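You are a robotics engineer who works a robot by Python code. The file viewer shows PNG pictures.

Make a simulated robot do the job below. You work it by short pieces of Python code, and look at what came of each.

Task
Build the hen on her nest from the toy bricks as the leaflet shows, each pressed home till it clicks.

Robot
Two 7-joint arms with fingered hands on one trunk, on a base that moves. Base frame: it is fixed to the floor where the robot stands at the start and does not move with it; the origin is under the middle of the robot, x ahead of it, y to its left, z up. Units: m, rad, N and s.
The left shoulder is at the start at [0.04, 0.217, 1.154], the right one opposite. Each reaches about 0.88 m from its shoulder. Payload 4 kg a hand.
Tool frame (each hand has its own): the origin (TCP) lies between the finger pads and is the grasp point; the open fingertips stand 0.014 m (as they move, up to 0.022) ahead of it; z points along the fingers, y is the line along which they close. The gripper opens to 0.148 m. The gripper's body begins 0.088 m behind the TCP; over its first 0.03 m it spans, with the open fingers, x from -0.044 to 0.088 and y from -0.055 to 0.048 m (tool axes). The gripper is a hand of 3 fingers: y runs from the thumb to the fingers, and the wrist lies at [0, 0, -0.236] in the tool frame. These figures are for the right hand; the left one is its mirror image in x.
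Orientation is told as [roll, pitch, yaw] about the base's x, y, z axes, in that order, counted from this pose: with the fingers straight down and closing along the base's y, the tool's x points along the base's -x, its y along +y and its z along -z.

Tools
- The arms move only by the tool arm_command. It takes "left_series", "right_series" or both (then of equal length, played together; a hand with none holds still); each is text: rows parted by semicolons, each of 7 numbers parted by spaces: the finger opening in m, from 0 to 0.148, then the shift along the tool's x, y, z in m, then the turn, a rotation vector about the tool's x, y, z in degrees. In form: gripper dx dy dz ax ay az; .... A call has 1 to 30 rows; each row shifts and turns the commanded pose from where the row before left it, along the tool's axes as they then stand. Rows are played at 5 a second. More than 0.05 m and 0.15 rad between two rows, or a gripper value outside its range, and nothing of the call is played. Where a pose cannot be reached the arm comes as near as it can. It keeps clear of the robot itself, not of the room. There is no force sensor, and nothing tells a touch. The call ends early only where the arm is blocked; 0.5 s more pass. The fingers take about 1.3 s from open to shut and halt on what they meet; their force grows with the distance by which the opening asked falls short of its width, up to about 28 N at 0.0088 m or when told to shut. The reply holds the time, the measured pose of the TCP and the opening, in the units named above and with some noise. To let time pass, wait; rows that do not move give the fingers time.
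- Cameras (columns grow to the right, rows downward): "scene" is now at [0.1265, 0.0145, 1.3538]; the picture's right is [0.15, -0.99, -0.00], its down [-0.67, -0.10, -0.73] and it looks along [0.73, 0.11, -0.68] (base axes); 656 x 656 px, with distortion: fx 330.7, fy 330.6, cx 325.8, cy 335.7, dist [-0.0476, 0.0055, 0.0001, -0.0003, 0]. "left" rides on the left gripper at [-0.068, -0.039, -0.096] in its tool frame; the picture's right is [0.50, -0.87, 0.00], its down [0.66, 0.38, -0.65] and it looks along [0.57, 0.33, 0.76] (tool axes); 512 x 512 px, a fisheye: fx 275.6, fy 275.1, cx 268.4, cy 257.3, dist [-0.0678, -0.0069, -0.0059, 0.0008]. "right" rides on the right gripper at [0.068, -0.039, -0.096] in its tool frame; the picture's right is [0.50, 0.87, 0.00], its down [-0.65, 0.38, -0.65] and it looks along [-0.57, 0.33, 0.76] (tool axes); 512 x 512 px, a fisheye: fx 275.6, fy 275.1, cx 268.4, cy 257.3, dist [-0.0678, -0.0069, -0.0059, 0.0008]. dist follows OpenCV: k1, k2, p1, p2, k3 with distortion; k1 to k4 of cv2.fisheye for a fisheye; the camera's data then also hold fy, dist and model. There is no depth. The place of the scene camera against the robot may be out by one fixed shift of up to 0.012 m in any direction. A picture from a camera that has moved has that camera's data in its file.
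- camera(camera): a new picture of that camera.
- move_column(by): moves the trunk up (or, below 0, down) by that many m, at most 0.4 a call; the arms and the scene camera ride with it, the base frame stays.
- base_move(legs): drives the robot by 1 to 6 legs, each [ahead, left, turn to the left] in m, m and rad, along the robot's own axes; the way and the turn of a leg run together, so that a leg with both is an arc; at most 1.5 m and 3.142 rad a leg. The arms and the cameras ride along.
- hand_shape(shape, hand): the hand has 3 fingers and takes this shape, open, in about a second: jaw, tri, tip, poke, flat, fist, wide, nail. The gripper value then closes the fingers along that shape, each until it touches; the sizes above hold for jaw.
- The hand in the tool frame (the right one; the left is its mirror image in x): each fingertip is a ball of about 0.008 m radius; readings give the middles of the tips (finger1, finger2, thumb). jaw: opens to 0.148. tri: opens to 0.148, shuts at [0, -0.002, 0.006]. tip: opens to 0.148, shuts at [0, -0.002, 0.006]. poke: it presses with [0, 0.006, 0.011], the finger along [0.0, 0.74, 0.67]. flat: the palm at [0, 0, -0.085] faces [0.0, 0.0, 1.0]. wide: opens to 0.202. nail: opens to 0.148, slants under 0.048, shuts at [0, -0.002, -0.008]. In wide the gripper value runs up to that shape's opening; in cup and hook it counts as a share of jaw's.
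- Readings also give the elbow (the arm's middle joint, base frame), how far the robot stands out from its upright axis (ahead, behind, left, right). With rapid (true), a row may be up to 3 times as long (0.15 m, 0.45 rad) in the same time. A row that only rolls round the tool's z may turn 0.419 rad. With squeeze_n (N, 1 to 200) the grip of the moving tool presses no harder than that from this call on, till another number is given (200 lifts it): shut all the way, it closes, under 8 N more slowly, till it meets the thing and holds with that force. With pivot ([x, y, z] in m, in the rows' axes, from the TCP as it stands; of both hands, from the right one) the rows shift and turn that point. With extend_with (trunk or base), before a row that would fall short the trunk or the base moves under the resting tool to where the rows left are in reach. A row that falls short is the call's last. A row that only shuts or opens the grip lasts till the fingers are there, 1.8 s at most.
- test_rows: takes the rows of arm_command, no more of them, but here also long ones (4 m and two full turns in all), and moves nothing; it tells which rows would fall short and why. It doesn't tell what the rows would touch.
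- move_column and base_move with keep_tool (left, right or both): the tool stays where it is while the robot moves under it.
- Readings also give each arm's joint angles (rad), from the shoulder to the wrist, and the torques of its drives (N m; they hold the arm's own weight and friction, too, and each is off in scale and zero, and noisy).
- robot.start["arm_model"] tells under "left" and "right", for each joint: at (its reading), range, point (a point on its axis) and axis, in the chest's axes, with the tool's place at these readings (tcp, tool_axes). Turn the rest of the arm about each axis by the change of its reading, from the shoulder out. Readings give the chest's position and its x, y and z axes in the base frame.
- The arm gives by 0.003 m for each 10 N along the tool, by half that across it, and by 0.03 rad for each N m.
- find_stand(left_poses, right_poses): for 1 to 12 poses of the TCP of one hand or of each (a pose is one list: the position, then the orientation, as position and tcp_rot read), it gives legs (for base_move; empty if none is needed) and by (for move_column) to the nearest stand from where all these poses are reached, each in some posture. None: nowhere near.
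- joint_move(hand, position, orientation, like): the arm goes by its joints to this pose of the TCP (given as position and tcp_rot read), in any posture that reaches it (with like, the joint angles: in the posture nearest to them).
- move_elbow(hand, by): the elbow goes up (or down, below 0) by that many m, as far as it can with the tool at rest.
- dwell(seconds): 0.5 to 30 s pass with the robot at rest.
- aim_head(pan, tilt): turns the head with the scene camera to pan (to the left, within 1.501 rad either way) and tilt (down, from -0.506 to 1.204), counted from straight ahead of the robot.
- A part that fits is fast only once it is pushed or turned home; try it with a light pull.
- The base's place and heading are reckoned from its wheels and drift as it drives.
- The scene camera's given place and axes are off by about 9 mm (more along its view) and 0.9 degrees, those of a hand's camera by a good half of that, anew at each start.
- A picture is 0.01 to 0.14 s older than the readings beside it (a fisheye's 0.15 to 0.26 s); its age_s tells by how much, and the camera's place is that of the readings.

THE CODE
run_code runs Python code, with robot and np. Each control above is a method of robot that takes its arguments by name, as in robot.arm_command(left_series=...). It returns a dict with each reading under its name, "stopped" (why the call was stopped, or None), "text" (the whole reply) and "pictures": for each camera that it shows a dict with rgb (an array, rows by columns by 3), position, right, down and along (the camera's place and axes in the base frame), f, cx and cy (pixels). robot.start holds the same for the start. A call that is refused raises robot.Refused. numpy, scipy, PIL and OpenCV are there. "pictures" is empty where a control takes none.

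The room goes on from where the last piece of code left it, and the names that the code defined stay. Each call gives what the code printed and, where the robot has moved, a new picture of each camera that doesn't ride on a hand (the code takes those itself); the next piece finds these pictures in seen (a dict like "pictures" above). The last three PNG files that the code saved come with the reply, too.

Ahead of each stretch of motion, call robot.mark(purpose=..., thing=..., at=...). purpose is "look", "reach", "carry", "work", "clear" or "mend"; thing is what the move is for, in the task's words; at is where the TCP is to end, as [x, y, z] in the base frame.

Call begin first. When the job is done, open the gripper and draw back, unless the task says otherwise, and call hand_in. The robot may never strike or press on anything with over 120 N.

Request:
begin()

```text
The code runs in /workdir/runs/start0.
time: 0.0
left_position: [0.4256, 0.1534, 1.0324]
left_tcp_rot: [0.0, 0.001, 0.0]
left_gripper_width: 0.148
left_shape: jaw
left_fingertips: [[-0.0701, 0.0404, 0.0062], [0.0709, 0.0407, 0.0061], [0.0, -0.0819, 0.0055]]
left_joint angles: [1.808, 0.66, -1.491, 2.009, -2.018, 2.089, -0.911]
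left_joint torques: [17.72, -1.16, 7.56, -1.69, -0.07, -0.11, -0.12]
left_elbow: [0.3376, 0.4162, 1.2336]
right_position: [0.4101, -0.1919, 1.053]
right_tcp_rot: [0.001, 0.003, -0.001]
right_gripper_width: 0.1477
right_shape: jaw
right_fingertips: [[0.0707, 0.0409, 0.0064], [-0.0709, 0.041, 0.006], [-0.0001, -0.0821, 0.0055]]
right_joint angles: [1.733, 0.754, -1.3, 2.061, -2.149, 2.337, 2.066]
right_joint torques: [17.01, -1.31, 5.49, -2.25, -0.06, 0.17, 0.14]
right_elbow: [0.3232, -0.4451, 1.2096]
trunk travel left (down, up): [-0.325, 0.181]
robot x, y, heading: [-0.0036, -0.0005, -0.003]
stands out: [0.52, 0.276, 0.481, 0.517]
chest position: [0.0048, -0.0007, 1.1531]
chest axes: [[1.0, 0.0, -0.0044], [0.0, 1.0, 0.0002], [0.0044, -0.0002, 1.0]]
head pan, tilt: [0.145, 0.742]
at 0 s; pictures: scene
```

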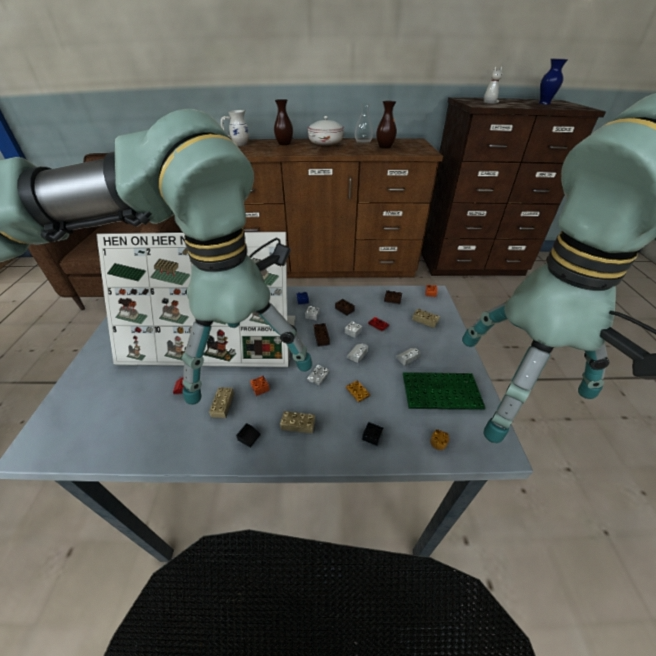

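```python
import numpy as np, cv2
from PIL import Image
print(robot.start.keys())
print({k:v for k,v in robot.start.items() if k not in ('pictures','text')})
P={}
for c in ['scene','left','right']:
    r=robot.camera(camera=c)
    p=r['pictures'][c]; P[c]=p
    print(c,{k:(v if k!='rgb' else v.shape) for k,v in p.items()})
    Image.fromarray(p['rgb']).resize((1312,1312) if c=='scene' else (1024,1024),Image.LANCZOS).save(c+'.png')
```

```text
dict_keys(['stopped', 'text', 'time', 'left_position', 'left_tcp_rot', 'left_gripper_width', 'left_shape', 'left_fingertips', 'left_joint angles', 'left_joint torques', 'left_elbow', 'right_position', 'right_tcp_rot', 'right_gripper_width', 'right_shape', 'right_fingertips', 'right_joint angles', 'right_joint torques', 'right_elbow', 'trunk travel left (down, up)', 'robot x, y, heading', 'stands out', 'chest position', 'chest axes', 'head pan, tilt', 'pictures', 'arm_model'])
{'stopped': None, 'time': 0.0, 'left_position': [0.4256, 0.1534, 1.0324], 'left_tcp_rot': [0.0, 0.001, 0.0], 'left_gripper_width': 0.148, 'left_shape': 'jaw', 'left_fingertips': [[-0.0701, 0.0404, 0.0062], [0.0709, 0.0407, 0.0061], [0.0, -0.0819, 0.0055]], 'left_joint angles': [1.808, 0.66, -1.491, 2.009, -2.018, 2.089, -0.911], 'left_joint torques': [17.72, -1.16, 7.56, -1.69, -0.07, -0.11, -0.12], 'left_elbow': [0.3376, 0.4162, 1.2336], 'right_position': [0.4101, -0.1919, 1.053], 'right_tcp_rot': [0.001, 0.003, -0.001], 'right_gripper_width': 0.1477, 'right_shape': 'jaw', 'right_fingertips': [[0.0707, 0.0409, 0.0064], [-0.0709, 0.041, 0.006], [-0.0001, -0.0821, 0.0055]], 'right_joint angles': [1.733, 0.754, -1.3, 2.061, -2.149, 2.337, 2.066], 'right_joint torques': [17.01, -1.31, 5.49, -2.25, -0.06, 0.17, 0.14], 'right_elbow': [0.3232, -0.4451, 1.2096], 'trunk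 travel left (down, up)': [-0.325, 0.181], 'robot x, y, heading': [-0.0036, -0.0005, -0.003], 'stands out': [0.52, 0.276, 0.481, 0.517], 'chest position': [0.0048, -0.0007, 1.1531], 'chest axes': [[1.0, 0.0, -0.0044], [0.0, 1.0, 0.0002], [0.0044, -0.0002, 1.0]], 'head pan, tilt': [0.145, 0.742], 'arm_model': {'left': {'at': [1.80799, 0.66026, -1.49034, 2.008, -2.0183, 2.08968, -0.91019], 'range': [[-1.15192, 2.96706], [-0.40143, 2.56563], [-2.56563, 2.56563], [0.03491, 2.51327], [-2.86234, 2.86234], [-2.86234, 2.86234], [-3.00197, 3.00197]], 'point': [[0.0349, 0.1466, 0.001], [0.0349, 0.2168, 0.0009], [0.1189, 0.284, 0.0216], [0.3323, 0.4171, 0.0767], [0.3779, 0.3373, 0.0956], [0.4148, 0.1535, 0.1189], [0.4152, 0.1535, 0.0639]], 'axis': [[0.0, -1.0, 0.0002], [-0.2393, 0.0002, 0.971], [-0.7669, -0.6133, -0.1889], [0.2863, -0.0636, -0.956], [-0.1955, 0.9729, -0.1233], [0.5272, 0.6839, 0.5043], [-0.0079, 0.0001, 1.0]], 'slides': [False, False, False, False, False, False, False], 'tcp': [0.4166, 0.1535, -0.1168], 'tool_axes': [[-1.0, -0.0002, -0.0079], [-0.0002, 1.0, -0.0001], [0.0079, -0.0001, -1.0]]}, 'right': {'at': [1.73224, 0.75451, -1.30062, 2.06054, -2.14815, 2.33769, 2.06577], 'range': [[-1.15192, 2.96706], [-0.40143, 2.56563], [-2.56563, 2.56563], [0.03491, 2.51327], [-2.86234, 2.86234], [-2.86234, 2.86234], [-3.00197, 3.00197]], 'point': [[0.0349, -0.1462, 0.001], [0.0349, -0.2164, 0.001], [0.1136, -0.2914, 0.0142], [0.3156, -0.4454, 0.0562], [0.3608, -0.3699, 0.0888], [0.3981, -0.192, 0.1401], [0.3986, -0.192, 0.0851]], 'axis': [[0.0, -1.0, 0.0002], [0.1652, -0.0002, -0.9863], [0.7186, -0.6849, 0.1204], [-0.3395, -0.1943, 0.9203], [0.1977, 0.9418, 0.2718], [-0.4079, 0.7619, -0.5032], [0.0076, 0.0001, -1.0]], 'slides': [False, False, False, False, False, False, False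], 'tcp': [0.3999, -0.192, -0.0955], 'tool_axes': [[-1.0, -0.0004, -0.0076], [-0.0004, 1.0, 0.0001], [0.0076, 0.0001, -1.0]]}}}
scene {'position': array([0.1265, 0.0145, 1.3538]), 'right': array([ 1.452e-01, -9.894e-01, -8.000e-04]), 'down': array([-0.6711, -0.0979, -0.7348]), 'along': array([ 0.727 ,  0.1072, -0.6782]), 'f': 330.7, 'cx': 325.8, 'cy': 335.7, 'fy': 330.6, 'dist': array([-0.0476,  0.0055,  0.0001, -0.0003,  0.    ]), 'model': 'radial', 'age_s': 0.018, 'rgb': (656, 656, 3)}
left {'position': array([0.4934, 0.115 , 1.128 ]), 'right': array([-5.001e-01, -8.659e-01,  2.000e-04]), 'down': array([-0.6546,  0.3782,  0.6546]), 'along': array([-0.5669,  0.3272, -0.756 ]), 'f': 275.6, 'cx': 268.4, 'cy': 257.3, 'fy': 275.1, 'dist': array([-0.0678, -0.0069, -0.0059,  0.0008]), 'model': 'fisheye', 'age_s': 0.215, 'rgb': (512, 512, 3)}
right {'position': array([ 0.3424, -0.2305,  1.1501]), 'right': array([-5.002e-01,  8.659e-01,  7.000e-04]), 'down': array([0.6557, 0.3782, 0.6535]), 'along': array([ 0.5655,  0.3274, -0.7569]), 'f': 275.6, 'cx': 268.4, 'cy': 257.3, 'fy': 275.1, 'dist': array([-0.0678, -0.0069, -0.0059,  0.0008]), 'model': 'fisheye', 'age_s': 0.236, 'rgb': (512, 512, 3)}
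at 0 s; pictures: scene.png, left.png, right.png
```

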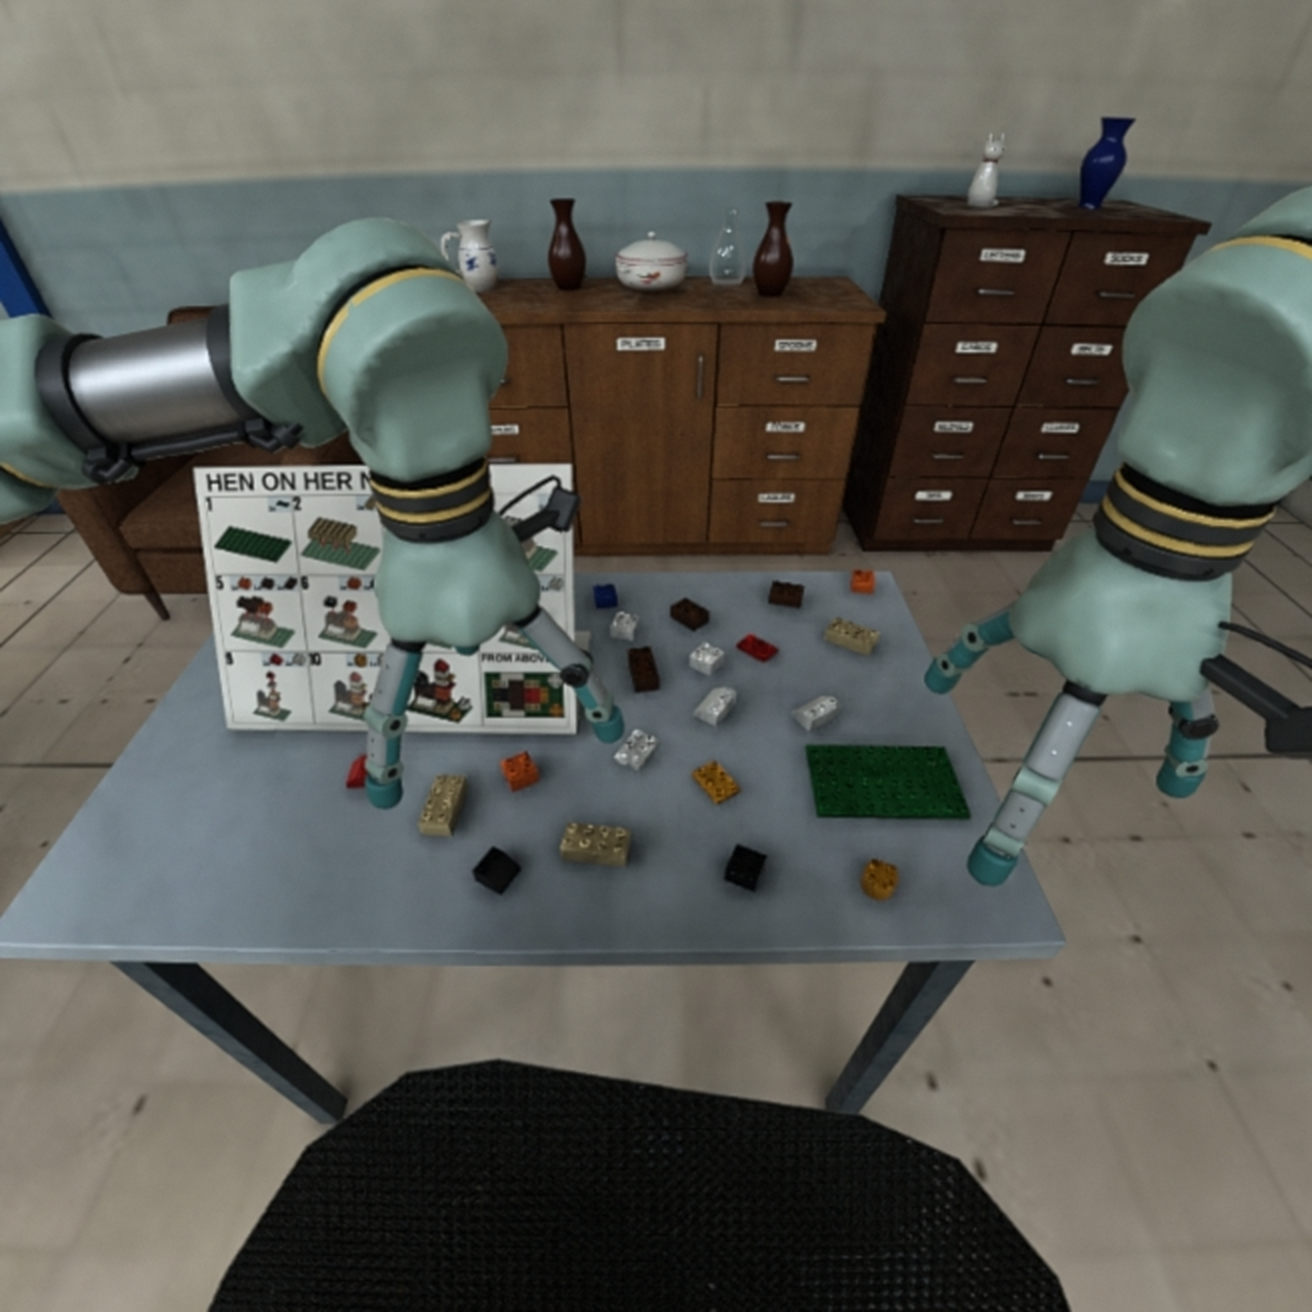

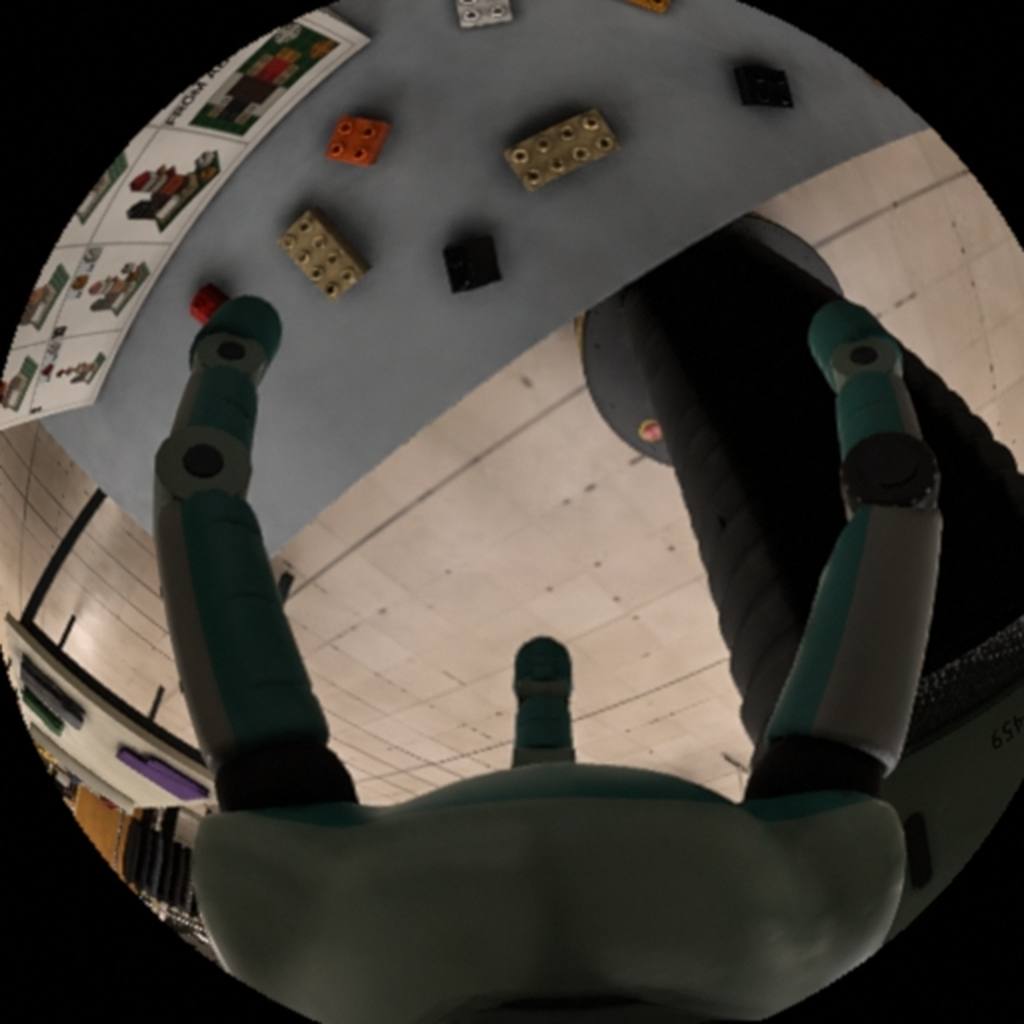

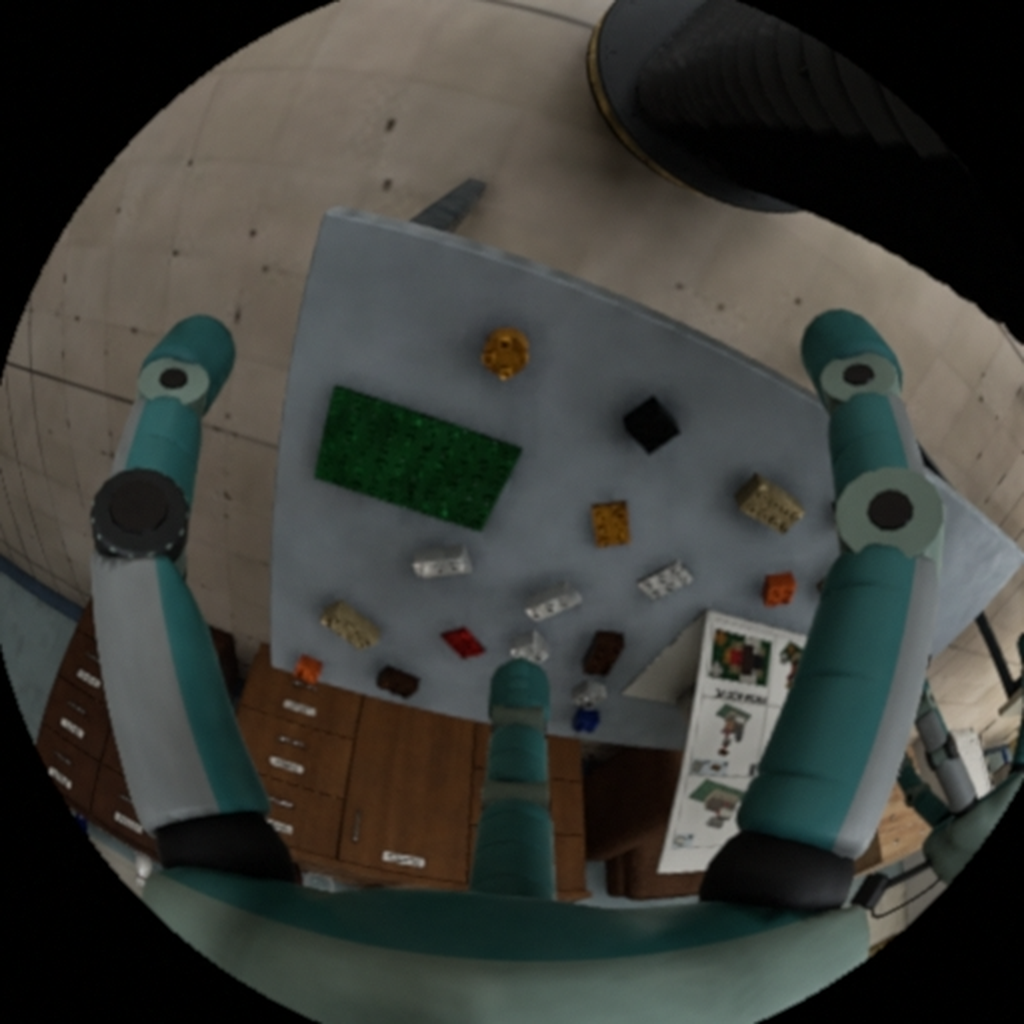

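```python
import os
from scipy.spatial.transform import Rotation as Rot
from scipy.optimize import least_squares
np.set_printoptions(precision=4,suppress=True,linewidth=160)
def camR(p):
    R=np.array([p['right'],p['down'],p['along']],float).T
    u,s,vt=np.linalg.svd(R); return u@vt
def proj(p,X):
    X=np.atleast_2d(np.asarray(X,float)); Xc=(X-p['position'])@camR(p)
    d=p['dist']
    if p['model']=='fisheye':
        r=np.hypot(Xc[:,0],Xc[:,1]); th=np.arctan2(r,Xc[:,2])
        td=th*(1+d[0]*th**2+d[1]*th**4+d[2]*th**6+d[3]*th**8)
        s=td/np.maximum(r,1e-12)
        x,y=Xc[:,0]*s,Xc[:,1]*s
    else:
        x,y=Xc[:,0]/Xc[:,2],Xc[:,1]/Xc[:,2]; r2=x*x+y*y
        k=1+d[0]*r2+d[1]*r2**2+d[4]*r2**3
        x,y=x*k+2*d[2]*x*y+d[3]*(r2+2*x*x), y*k+d[2]*(r2+2*y*y)+2*d[3]*x*y
    return np.stack([p['f']*x+p['cx'],p['fy']*y+p['cy']],1)
def ray(p,uv):
    uv=np.atleast_2d(np.asarray(uv,float))
    x=(uv[:,0]-p['cx'])/p['f']; y=(uv[:,1]-p['cy'])/p['fy']; d=p['dist']
    if p['model']=='fisheye':
        td=np.hypot(x,y); th=td.copy()
        for _ in range(30):
            f=th*(1+d[0]*th**2+d[1]*th**4+d[2]*th**6+d[3]*th**8)-td
            df=1+3*d[0]*th**2+5*d[1]*th**4+7*d[2]*th**6+9*d[3]*th**8
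            th=th-f/df
        s=np.sin(th)/np.maximum(td,1e-12)
        v=np.stack([x*s,y*s,np.cos(th)],1)
    else:
        x0,y0=x.copy(),y.copy()
        for _ in range(30):
            r2=x*x+y*y;k=1+d[0]*r2+d[1]*r2**2+d[4]*r2**3
            x,y=(x0-2*d[2]*x*y-d[3]*(r2+2*x*x))/k,(y0-d[2]*(r2+2*y*y)-2*d[3]*x*y)/k
        v=np.stack([x,y,np.ones_like(x)],1); v/=np.linalg.norm(v,axis=1)[:,None]
    return v@camR(p).T
def onz(p,uv,z):
    v=ray(p,uv); t=(z-p['position'][2])/v[:,2]; return p['position']+v*t[:,None]
def tri(obs):
    A=np.zeros((3,3));b=np.zeros(3)
    for p,uv in obs:
        v=ray(p,uv)[0]; M=np.eye(3)-np.outer(v,v); A+=M;b+=M@p['position']
    X=np.linalg.solve(A,b)
    return X,[np.round(proj(p,X)[0]-np.array(uv),1) for p,uv in obs]
h=lambda u,v:((u+.5)/2-.5,(v+.5)/2-.5)
S,L,Rr=P['scene'],P['left'],P['right']
print('plate corners')
for a,b in [((807,745),(483,530)),((945,746),(315,477)),((970,817),(335,387)),((818,816),(522,449))]:
    print(tri([(S,h(*a)),(Rr,h(*b))]))
print('table corners')
for a,b in [((1064,941),(330,212)),((890,572),(272,667))]:
    print(tri([(S,h(*a)),(Rr,h(*b))]))
print('tan',tri([(S,h(595,838)),(Rr,h(772,507)),(L,h(562,150))]))
print('orange',tri([(S,h(519,766)),(Rr,h(781,591)),(L,h(357,141))]))
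print('leaflet BR',tri([(S,h(577,733)),(Rr,h(708,611)),(L,h(370,40))]))
print('leaflet BL',tri([(S,h(227,729)),(L,h(95,403))]))
print('leaflet TR',tri([(S,h(572,464)),(Rr,h(659,871))]))
im=Image.fromarray(S['rgb']); im.crop((90,225,300,375)).resize((1470,1050),Image.BICUBIC).save('a.png')
im.crop((160,275,500,465)).resize((1700,950),Image.BICUBIC).save('b.png')
```

```text
plate corners
(array([ 0.6813, -0.0945,  0.7469]), [array([ 0., -2.]), array([ 0.8, -2.3])])
(array([ 0.718 , -0.2699,  0.7309]), [array([ 0. , -1.8]), array([ 0.7, -2.1])])
(array([ 0.6181, -0.2838,  0.7203]), [array([-0.4, -1.3]), array([ 0.3, -1.6])])
(array([ 0.5842, -0.1052,  0.7378]), [array([-0.3, -2. ]), array([ 0.5, -2.4])])
table corners
(array([ 0.4671, -0.3464,  0.7283]), [array([0.9, 0.9]), array([0.3, 1.1])])
(array([ 1.0947, -0.2486,  0.7442]), [array([ 2. , -3.1]), array([ 2.4, -2.6])])
tan (array([0.4852, 0.1129, 0.7904]), [array([ 5.9, -0.5]), array([ 5.3, -2.2]), array([-7.4, -2.1])])
orange (array([0.5632, 0.214 , 0.7886]), [array([ 5.5, -0.2]), array([ 4. , -2.8]), array([-8. ,  0.1])])
leaflet BR (array([0.6321, 0.1665, 0.7784]), [array([ 4.9, -1.3]), array([ 4.6, -4. ]), array([-7. , -0.6])])
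leaflet BL (array([0.58  , 0.6047, 0.7578]), [array([1.9, 2.3]), array([-2.4,  1.7])])
leaflet TR (array([0.8101, 0.2024, 1.0321]), [array([ 1.4, -3.7]), array([ 1.9, -3. ])])
at 0 s; pictures: a.png, b.png
```

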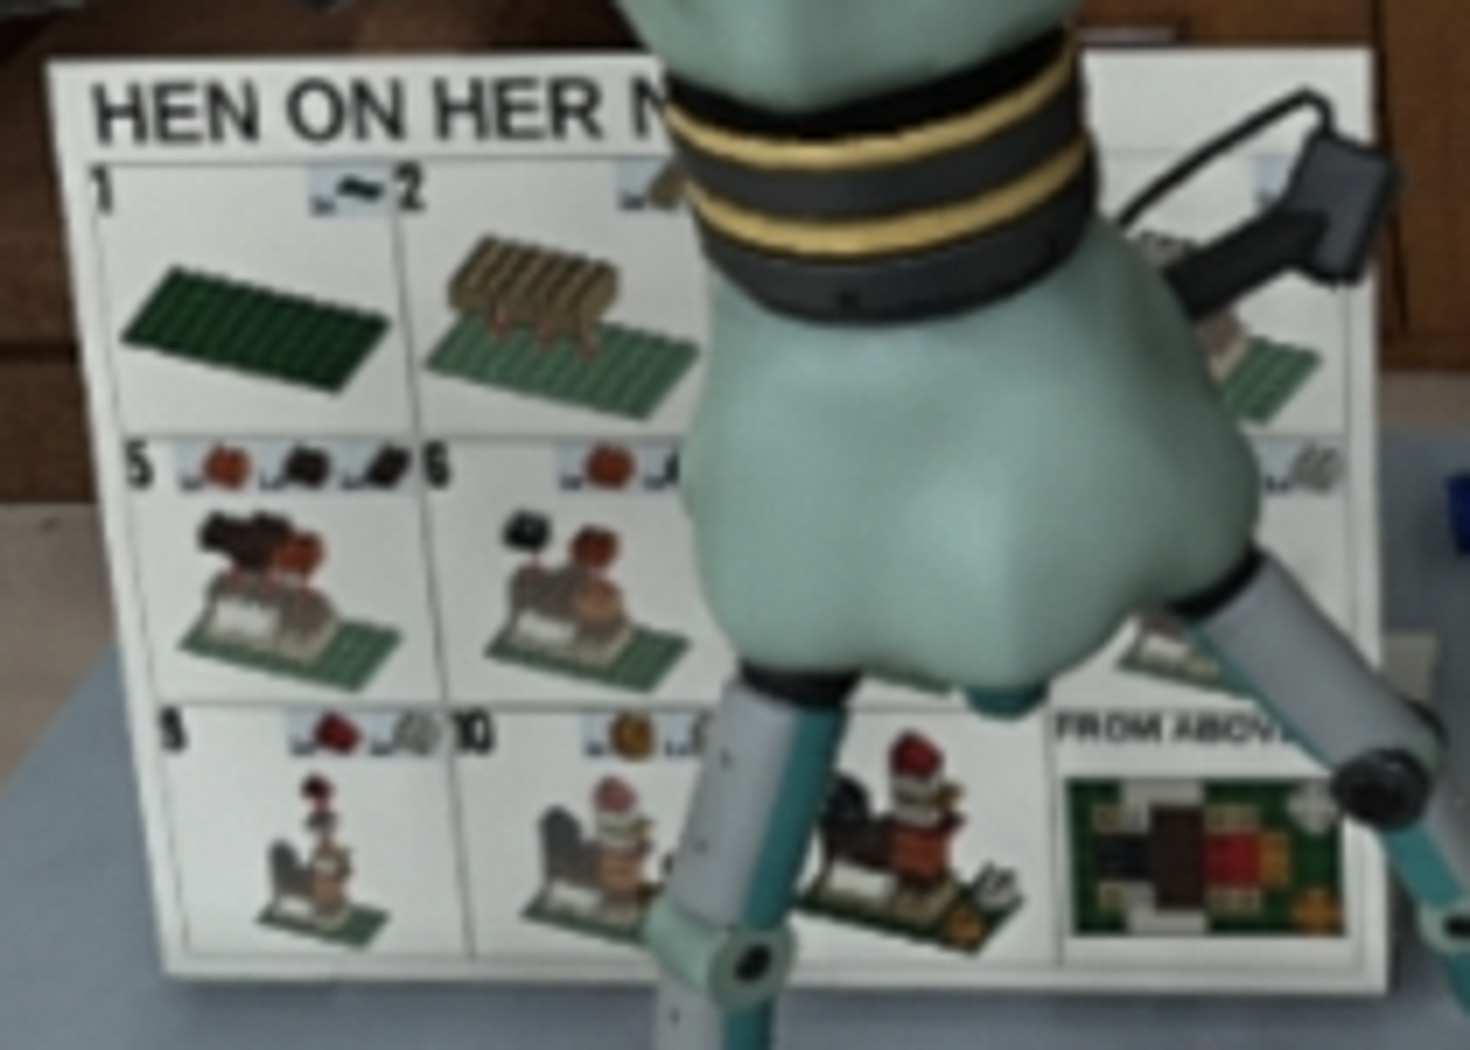

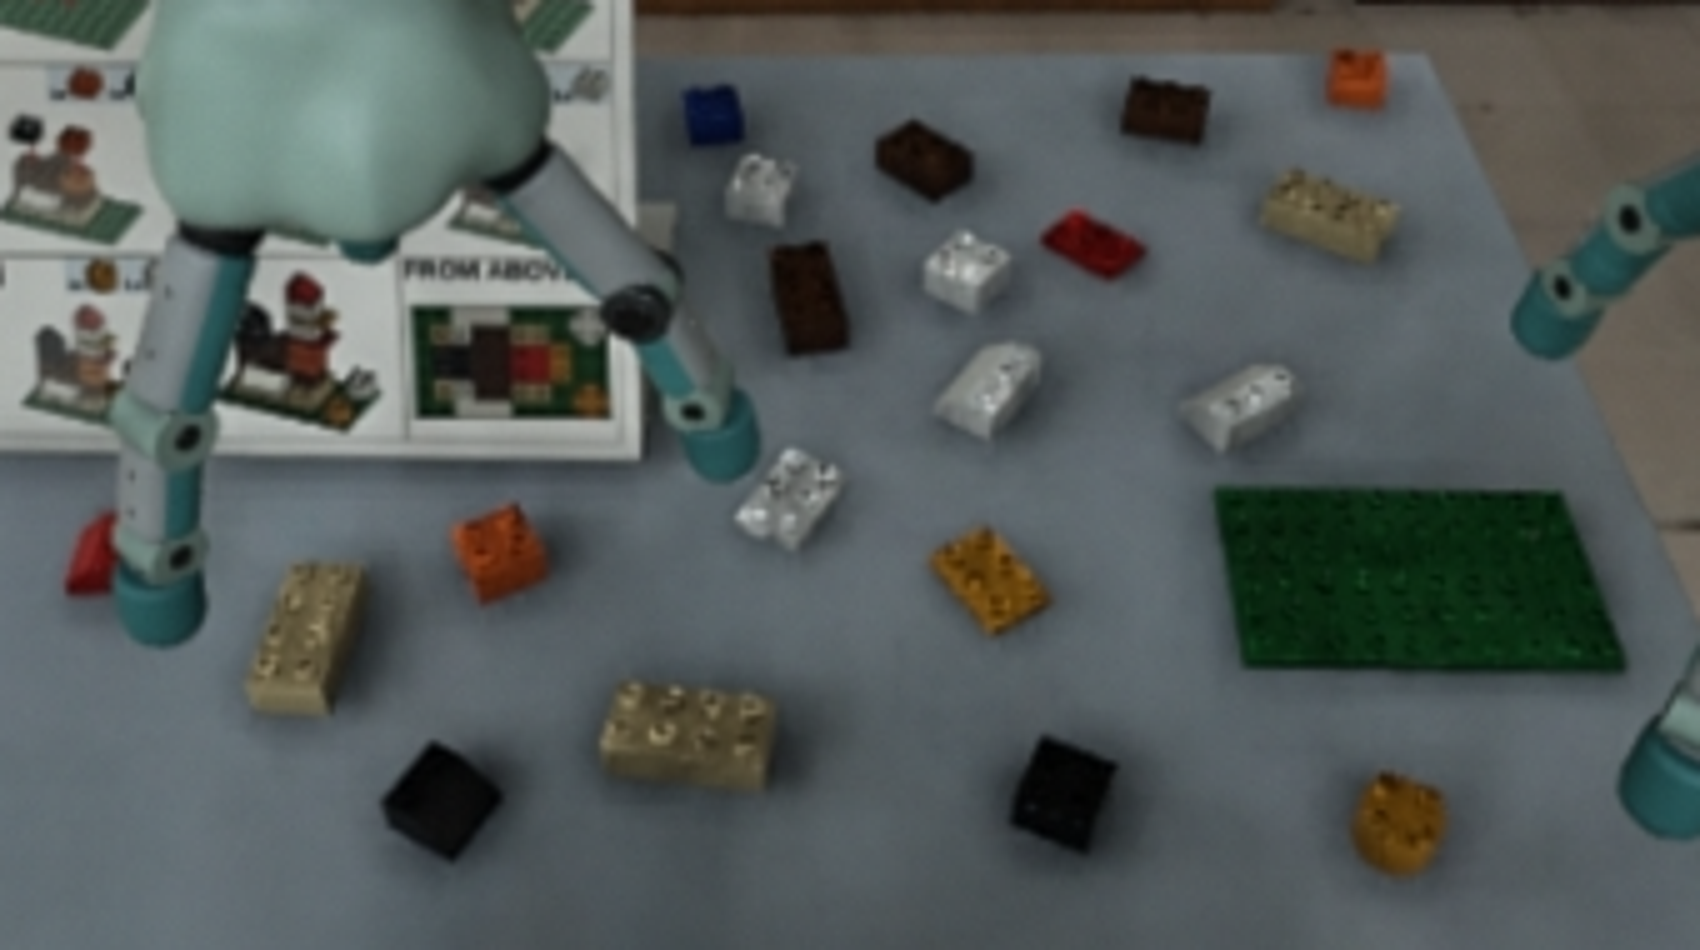

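```python
import time
for c in ['left','scene']:
  ims=[]
  for i in range(4):
    r=robot.camera(camera=c); p=r['pictures'][c]; ims.append(p['rgb'].astype(float))
    print(r.keys() if i==0 else '', p['position'],p['along'],p['age_s'],r.get('left_position'),r.get('left_tcp_rot'),r.get('time'))
  print('noise',np.std(ims,0).mean())
print(r['text'])
print([m for m in dir(robot) if not m.startswith('_')])
print(os.cpu_count())
import scipy; print(scipy.__version__,cv2.__version__)
try:
    import numba; print('numba')
except Exception as e: print(e)
```

```text
dict_keys(['stopped', 'text', 'taken', 'pictures']) [0.4934 0.115  1.128 ] [-0.5669  0.3272 -0.756 ] 0.215 None None None
 [0.4934 0.115  1.128 ] [-0.5669  0.3272 -0.756 ] 0.215 None None None
 [0.4934 0.115  1.128 ] [-0.5669  0.3272 -0.756 ] 0.215 None None None
 [0.4934 0.115  1.128 ] [-0.5669  0.3272 -0.756 ] 0.215 None None None
noise 2.8458847311063735
dict_keys(['stopped', 'text', 'taken', 'pictures']) [0.1265 0.0145 1.3538] [ 0.727   0.1072 -0.6782] 0.018 None None None
 [0.1265 0.0145 1.3538] [ 0.727   0.1072 -0.6782] 0.018 None None None
 [0.1265 0.0145 1.3538] [ 0.727   0.1072 -0.6782] 0.018 None None None
 [0.1265 0.0145 1.3538] [ 0.727   0.1072 -0.6782] 0.018 None None None
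noise 0.659739971106576
taken
['Refused', 'start']
2
1.16.1 4.12.0
No module named 'numba'
at 0 s; pictures: none, as the robot has not moved
```

```python
R0=np.diag([-1.,1,-1])
def rpy2R(r): return Rot.from_euler('xyz',r).as_matrix()@R0
def R2rpy(R): return Rot.from_matrix(R@R0).as_euler('xyz')
def Rz(a): return Rot.from_euler('z',a).as_matrix()
def rv(v): return Rot.from_rotvec(v).as_matrix()
AM=robot.start['arm_model']
STATE={'r':robot.start}
def chest(r=None):
    r=r or STATE['r']; C=np.array(r['chest axes']).T; u,s,vt=np.linalg.svd(C)
    return np.array(r['chest position']),u@vt
def _rot(a,t):
    K=np.array([[0,-a[2],a[1]],[a[2],0,-a[0]],[-a[1],a[0],0]]); return np.eye(3)+np.sin(t)*K+(1-np.cos(t))*K@K
def fk(hand,q,ch=None,pts=False):
    m=AM[hand]; R=np.eye(3); t=np.zeros(3); PP=[];AX=[]
    for i in range(7):
        a=np.array(m['axis'][i]);a/=np.linalg.norm(a);pt=np.array(m['point'][i])
        PP.append(R@pt+t);AX.append(R@a)
        Ri=_rot(a,q[i]-m['at'][i]); t=t+R@(pt-Ri@pt); R=R@Ri
    p=R@np.array(m['tcp'])+t; Rt=R@np.array(m['tool_axes']).T
    c,C=ch or chest()
    if pts: return c+C@p,C@Rt,np.array(PP)@C.T+c,np.array(AX)@C.T
    return c+C@p,C@Rt
def ik(hand,p,R,q0,ch=None,n=60):
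    q=np.array(q0,float); rg=np.array(AM[hand]['range'])
    for it in range(n):
        pp,RR,PP,AX=fk(hand,q,ch,True)
        e=np.r_[p-pp,0.3*Rot.from_matrix(R@RR.T).as_rotvec()]
        if np.linalg.norm(e)<2e-4: break
        J=np.r_[np.cross(AX,pp-PP).T,0.3*AX.T]
        dq=J.T@np.linalg.solve(J@J.T+2e-4*np.eye(6),e)
        dq*=min(1,0.25/np.abs(dq).max())
        q=np.clip(q+dq,rg[:,0]+.02,rg[:,1]-.02)
    return q,np.linalg.norm(e)
for hd in ['left','right']:
    print(fk(hd,robot.start[hd+'_joint angles']))
def snap(c,n=6):
    ims=[]
    for i in range(n):
        p=robot.camera(camera=c)['pictures'][c]; ims.append(p['rgb'].astype(np.float32))
    p=dict(p); p['rgb']=np.mean(ims,0); p['cam']=c; p['state']=STATE['r']; return p
def save(img,name,scale=1,gamma=1,box=None):
    a=np.asarray(img,np.float32)
    if box is not None: a=a[box[1]:box[3],box[0]:box[2]]
    if scale!=1: a=cv2.resize(a,None,fx=scale,fy=scale,interpolation=cv2.INTER_CUBIC)
    a=255*(np.clip(a,0,255)/255)**gamma
    Image.fromarray(a.astype(np.uint8)).save(name)
S0,L0,Rr0=snap('scene',10),snap('left',16),snap('right',16)
save(S0['rgb'],'a.png',5,0.75,(260,275,540,490))
save(Rr0['rgb'],'b.png',4.5,0.7,(120,90,440,390))
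save(L0['rgb'],'c.png',4,0.7,(30,0,420,230))
```

```text
(array([0.4206, 0.1527, 1.0342]), array([[-1.    ,  0.0021,  0.0033],
       [ 0.0021,  1.    ,  0.0005],
       [-0.0033,  0.0005, -1.    ]]))
(array([ 0.4046, -0.1924,  1.0562]), array([[-1.    , -0.0013,  0.0058],
       [-0.0013,  1.    ,  0.0006],
       [-0.0058,  0.0006, -1.    ]]))
at 0 s; pictures: a.png, b.png, c.png
```

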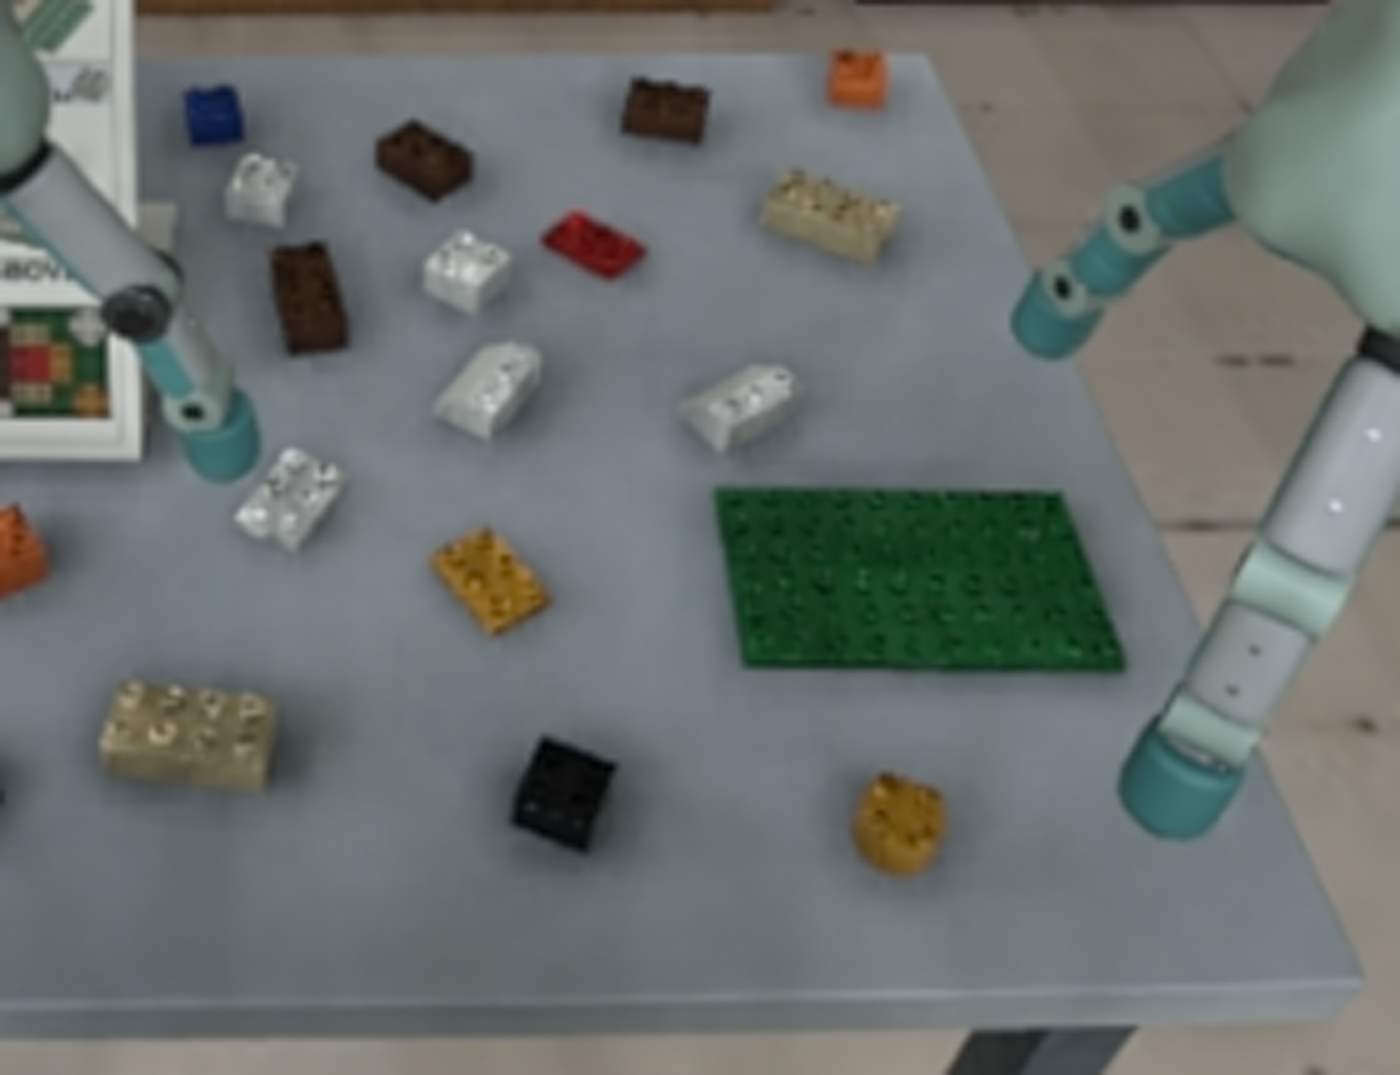

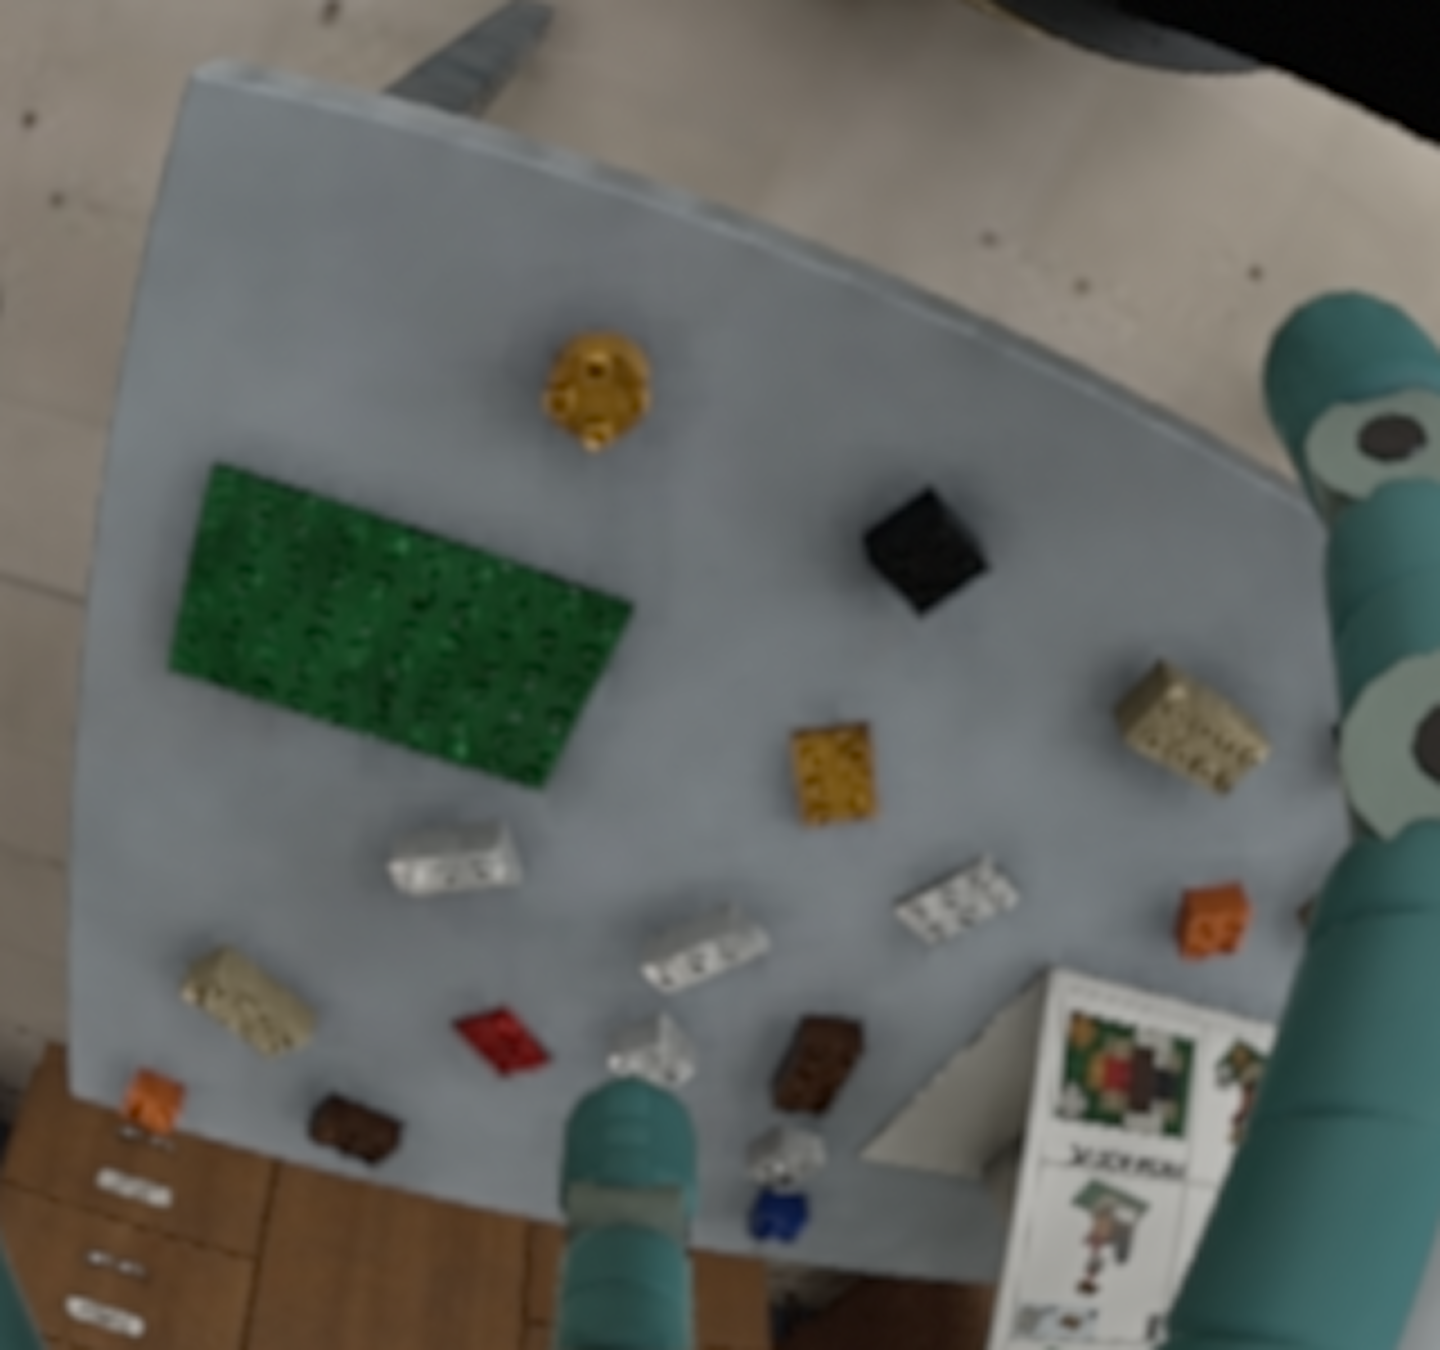

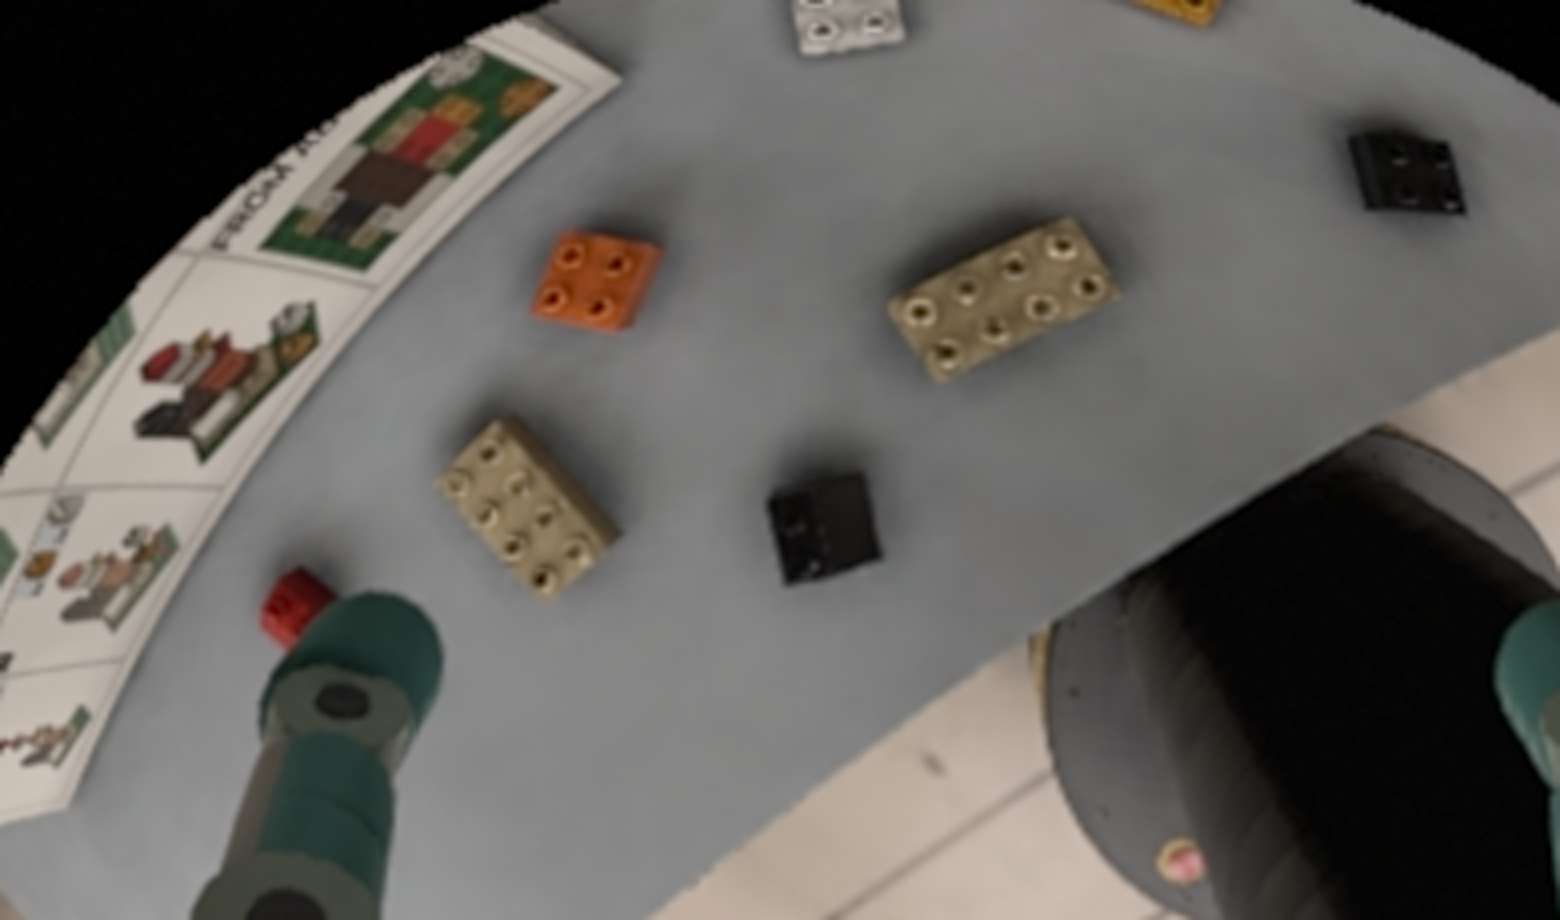

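```python
CAL={c:np.zeros(6) for c in ['scene','left','right']}
def cal(p,d=None):
    d=CAL[p['cam']] if d is None else d
    R=camR(p); q=dict(p); q['position']=np.array(p['position'])+R@d[:3]
    R2=R@rv(d[3:]); q['right'],q['down'],q['along']=R2.T; return q
def crop2(x,y,s,x0,y0): return ((x+.5)/s-.5+x0,(y+.5)/s-.5+y0)
sa=lambda x,y:crop2(x,y,5,260,275); rb=lambda x,y:crop2(x,y,4.5,120,90); lc=lambda x,y:crop2(x,y,4,30,0); sb=lambda x,y:crop2(x,y,5,160,275)
# (height over table or None, observations)
F={'pTL':(0.004,[(S0,sa(716,488)),(Rr0,rb(545,792))]),
'pTR':(0.004,[(S0,sa(1062,491)),(Rr0,rb(168,668))]),
'pBR':(0.0,[(S0,sa(1126,670)),(Rr0,rb(215,462))]),
'pBL':(0.0,[(S0,sa(745,667)),(Rr0,rb(636,604))]),
'tNR':(0.0,[(S0,sa(1363,976)),(Rr0,rb(196,76))]),
'tFR':(0.0,[(S0,sa(926,52)),(Rr0,rb(72,1093))]),
'tNL':(0.0,[(S0,(-1,472))]),
'lBR':(None,[(S0,sa(142,460)),(Rr0,rb(1053,967)),(L0,lc(622,77))]),
'lBL':(None,[(S0,h(227,729)),(L0,lc(68,806))]),
'lTR':(None,[(S0,h(572,464)),(Rr0,h(659,871))]),
'tan1':(0.021,[(S0,sa(190,718)),(Rr0,rb(1199,741)),(L0,lc(1004,298))]),
'or1':(0.021,[(S0,sb(493,536)),(Rr0,rb(1210,930)),(L0,lc(584,281))]),
'blk1':(0.021,[(S0,sa(567,779)),(Rr0,rb(925,561)),(L0,lc(1422,177))]),
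'tan2':(0.021,[(S0,sb(306,622)),(L0,lc(516,516))]),
'yr':(0.021,[(S0,sa(903,803)),(Rr0,rb(597,402))]),
'yp':(0.008,[(S0,sa(489,576)),(Rr0,rb(834,777))]),
'or2':(0.01,[(S0,sa(857,79)),(Rr0,rb(153,1100))]),
'blue':(0.01,[(S0,sa(214,116)),(Rr0,rb(780,1214))]),
}
names=list(F)
def tipsW(r,hd): return np.array(r[hd+'_position'])+np.array(r[hd+'_fingertips'])@rpy2R(r[hd+'_tcp_rot']).T
def res(x):
    D={'scene':x[0:6],'left':x[6:12],'right':x[12:18]}; zt=x[18]; X=x[19:].reshape(-1,3); out=[]
    cp={id(p):cal(p,D[p['cam']]) for p in (S0,L0,Rr0)}
    for n,Xi in zip(names,X):
        hh,ob=F[n]
        for p,uv in ob: out+=list((proj(cp[id(p)],Xi)[0]-uv)/0.6)
        if hh is not None: out.append((Xi[2]-zt-hh)/0.002)
    Xn=dict(zip(names,X))
    out.append((np.linalg.norm((Xn['pTL']-Xn['pBL'])[:2])-0.096)/0.003)
    out+=list(x[0:3]/0.008)+list(x[3:6]/0.009)
    for k in (6,12): out+=list(x[k:k+3]/0.003)+list(x[k+3:k+6]/0.005)
    return np.array(out)
X0=np.array([onz(F[n][1][0][0],F[n][1][0][1],0.76 if n!='lTR' else 1.03)[0] for n in names])
sol=least_squares(res,np.r_[np.zeros(18),0.76,X0.ravel()])
x=sol.x;print(sol.cost,x[:18].reshape(3,6),x[18])
for n,Xi in zip(names,x[19:].reshape(-1,3)):print(n,Xi)
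for i,c in enumerate(['scene','left','right']):CAL[c]=x[6*i:6*i+6].copy()
ZT=x[18]
def topview(p,z,x0,x1,y0,y1,res=0.001):
    xs=np.arange(x1,x0,-res);ys=np.arange(y1,y0,-res)
    G=np.stack(list(np.meshgrid(xs,ys,indexing='ij'))+[np.full((len(xs),len(ys)),z)],-1)
    uv=proj(cal(p),G.reshape(-1,3)).reshape(len(xs),len(ys),2).astype(np.float32)
    return cv2.remap(p['rgb'],uv[...,0],uv[...,1],cv2.INTER_CUBIC)
T=topview(S0,ZT+.01,0.3,1.15,-0.4,0.7,0.00075)
for xx in np.arange(.4,1.15,.1):
    v=int((1.15-xx)/.00075);cv2.line(T,(0,v),(2000,v),(255,255,0),1);cv2.putText(T,'%.1f'%xx,(2,v-3),0,.6,(255,255,0),2)
for yy in np.arange(-.3,.7,.1):
    u=int((.7-yy)/.00075);cv2.line(T,(u,0),(u,2000),(255,255,0),1);cv2.putText(T,'%.1f'%yy,(u+2,20),0,.6,(255,255,0),2)
save(T,'a.png',1,.75)
```

```text
17.08274630133963 [[ 0.0136  0.0035  0.0037  0.0054  0.0055  0.005 ]
 [-0.0025 -0.0017 -0.0043  0.0032 -0.0006 -0.004 ]
 [ 0.0041 -0.0036 -0.0012  0.0077  0.0059  0.0008]] 0.771592340747532
pTL [ 0.6509 -0.1028  0.777 ]
pTR [ 0.6704 -0.2633  0.7759]
pBR [ 0.5753 -0.2743  0.7718]
pBL [ 0.5559 -0.1134  0.7725]
tNR [ 0.4462 -0.3343  0.7719]
tFR [ 1.0391 -0.2486  0.7715]
tNL [0.3017 0.6356 0.7716]
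lBR [0.631  0.1603 0.7796]
lBL [0.5803 0.5773 0.7755]
lTR [0.7791 0.1779 1.0397]
tan1 [0.4854 0.1071 0.793 ]
or1 [0.5652 0.209  0.7912]
blk1 [ 0.4796 -0.0413  0.7913]
tan2 [0.5099 0.2746 0.7923]
yr [ 0.4845 -0.167   0.7928]
yp [ 0.5851 -0.005   0.7785]
or2 [ 0.988  -0.1989  0.7816]
blue [0.8958 0.1775 0.7821]
at 0 s; pictures: a.png
```

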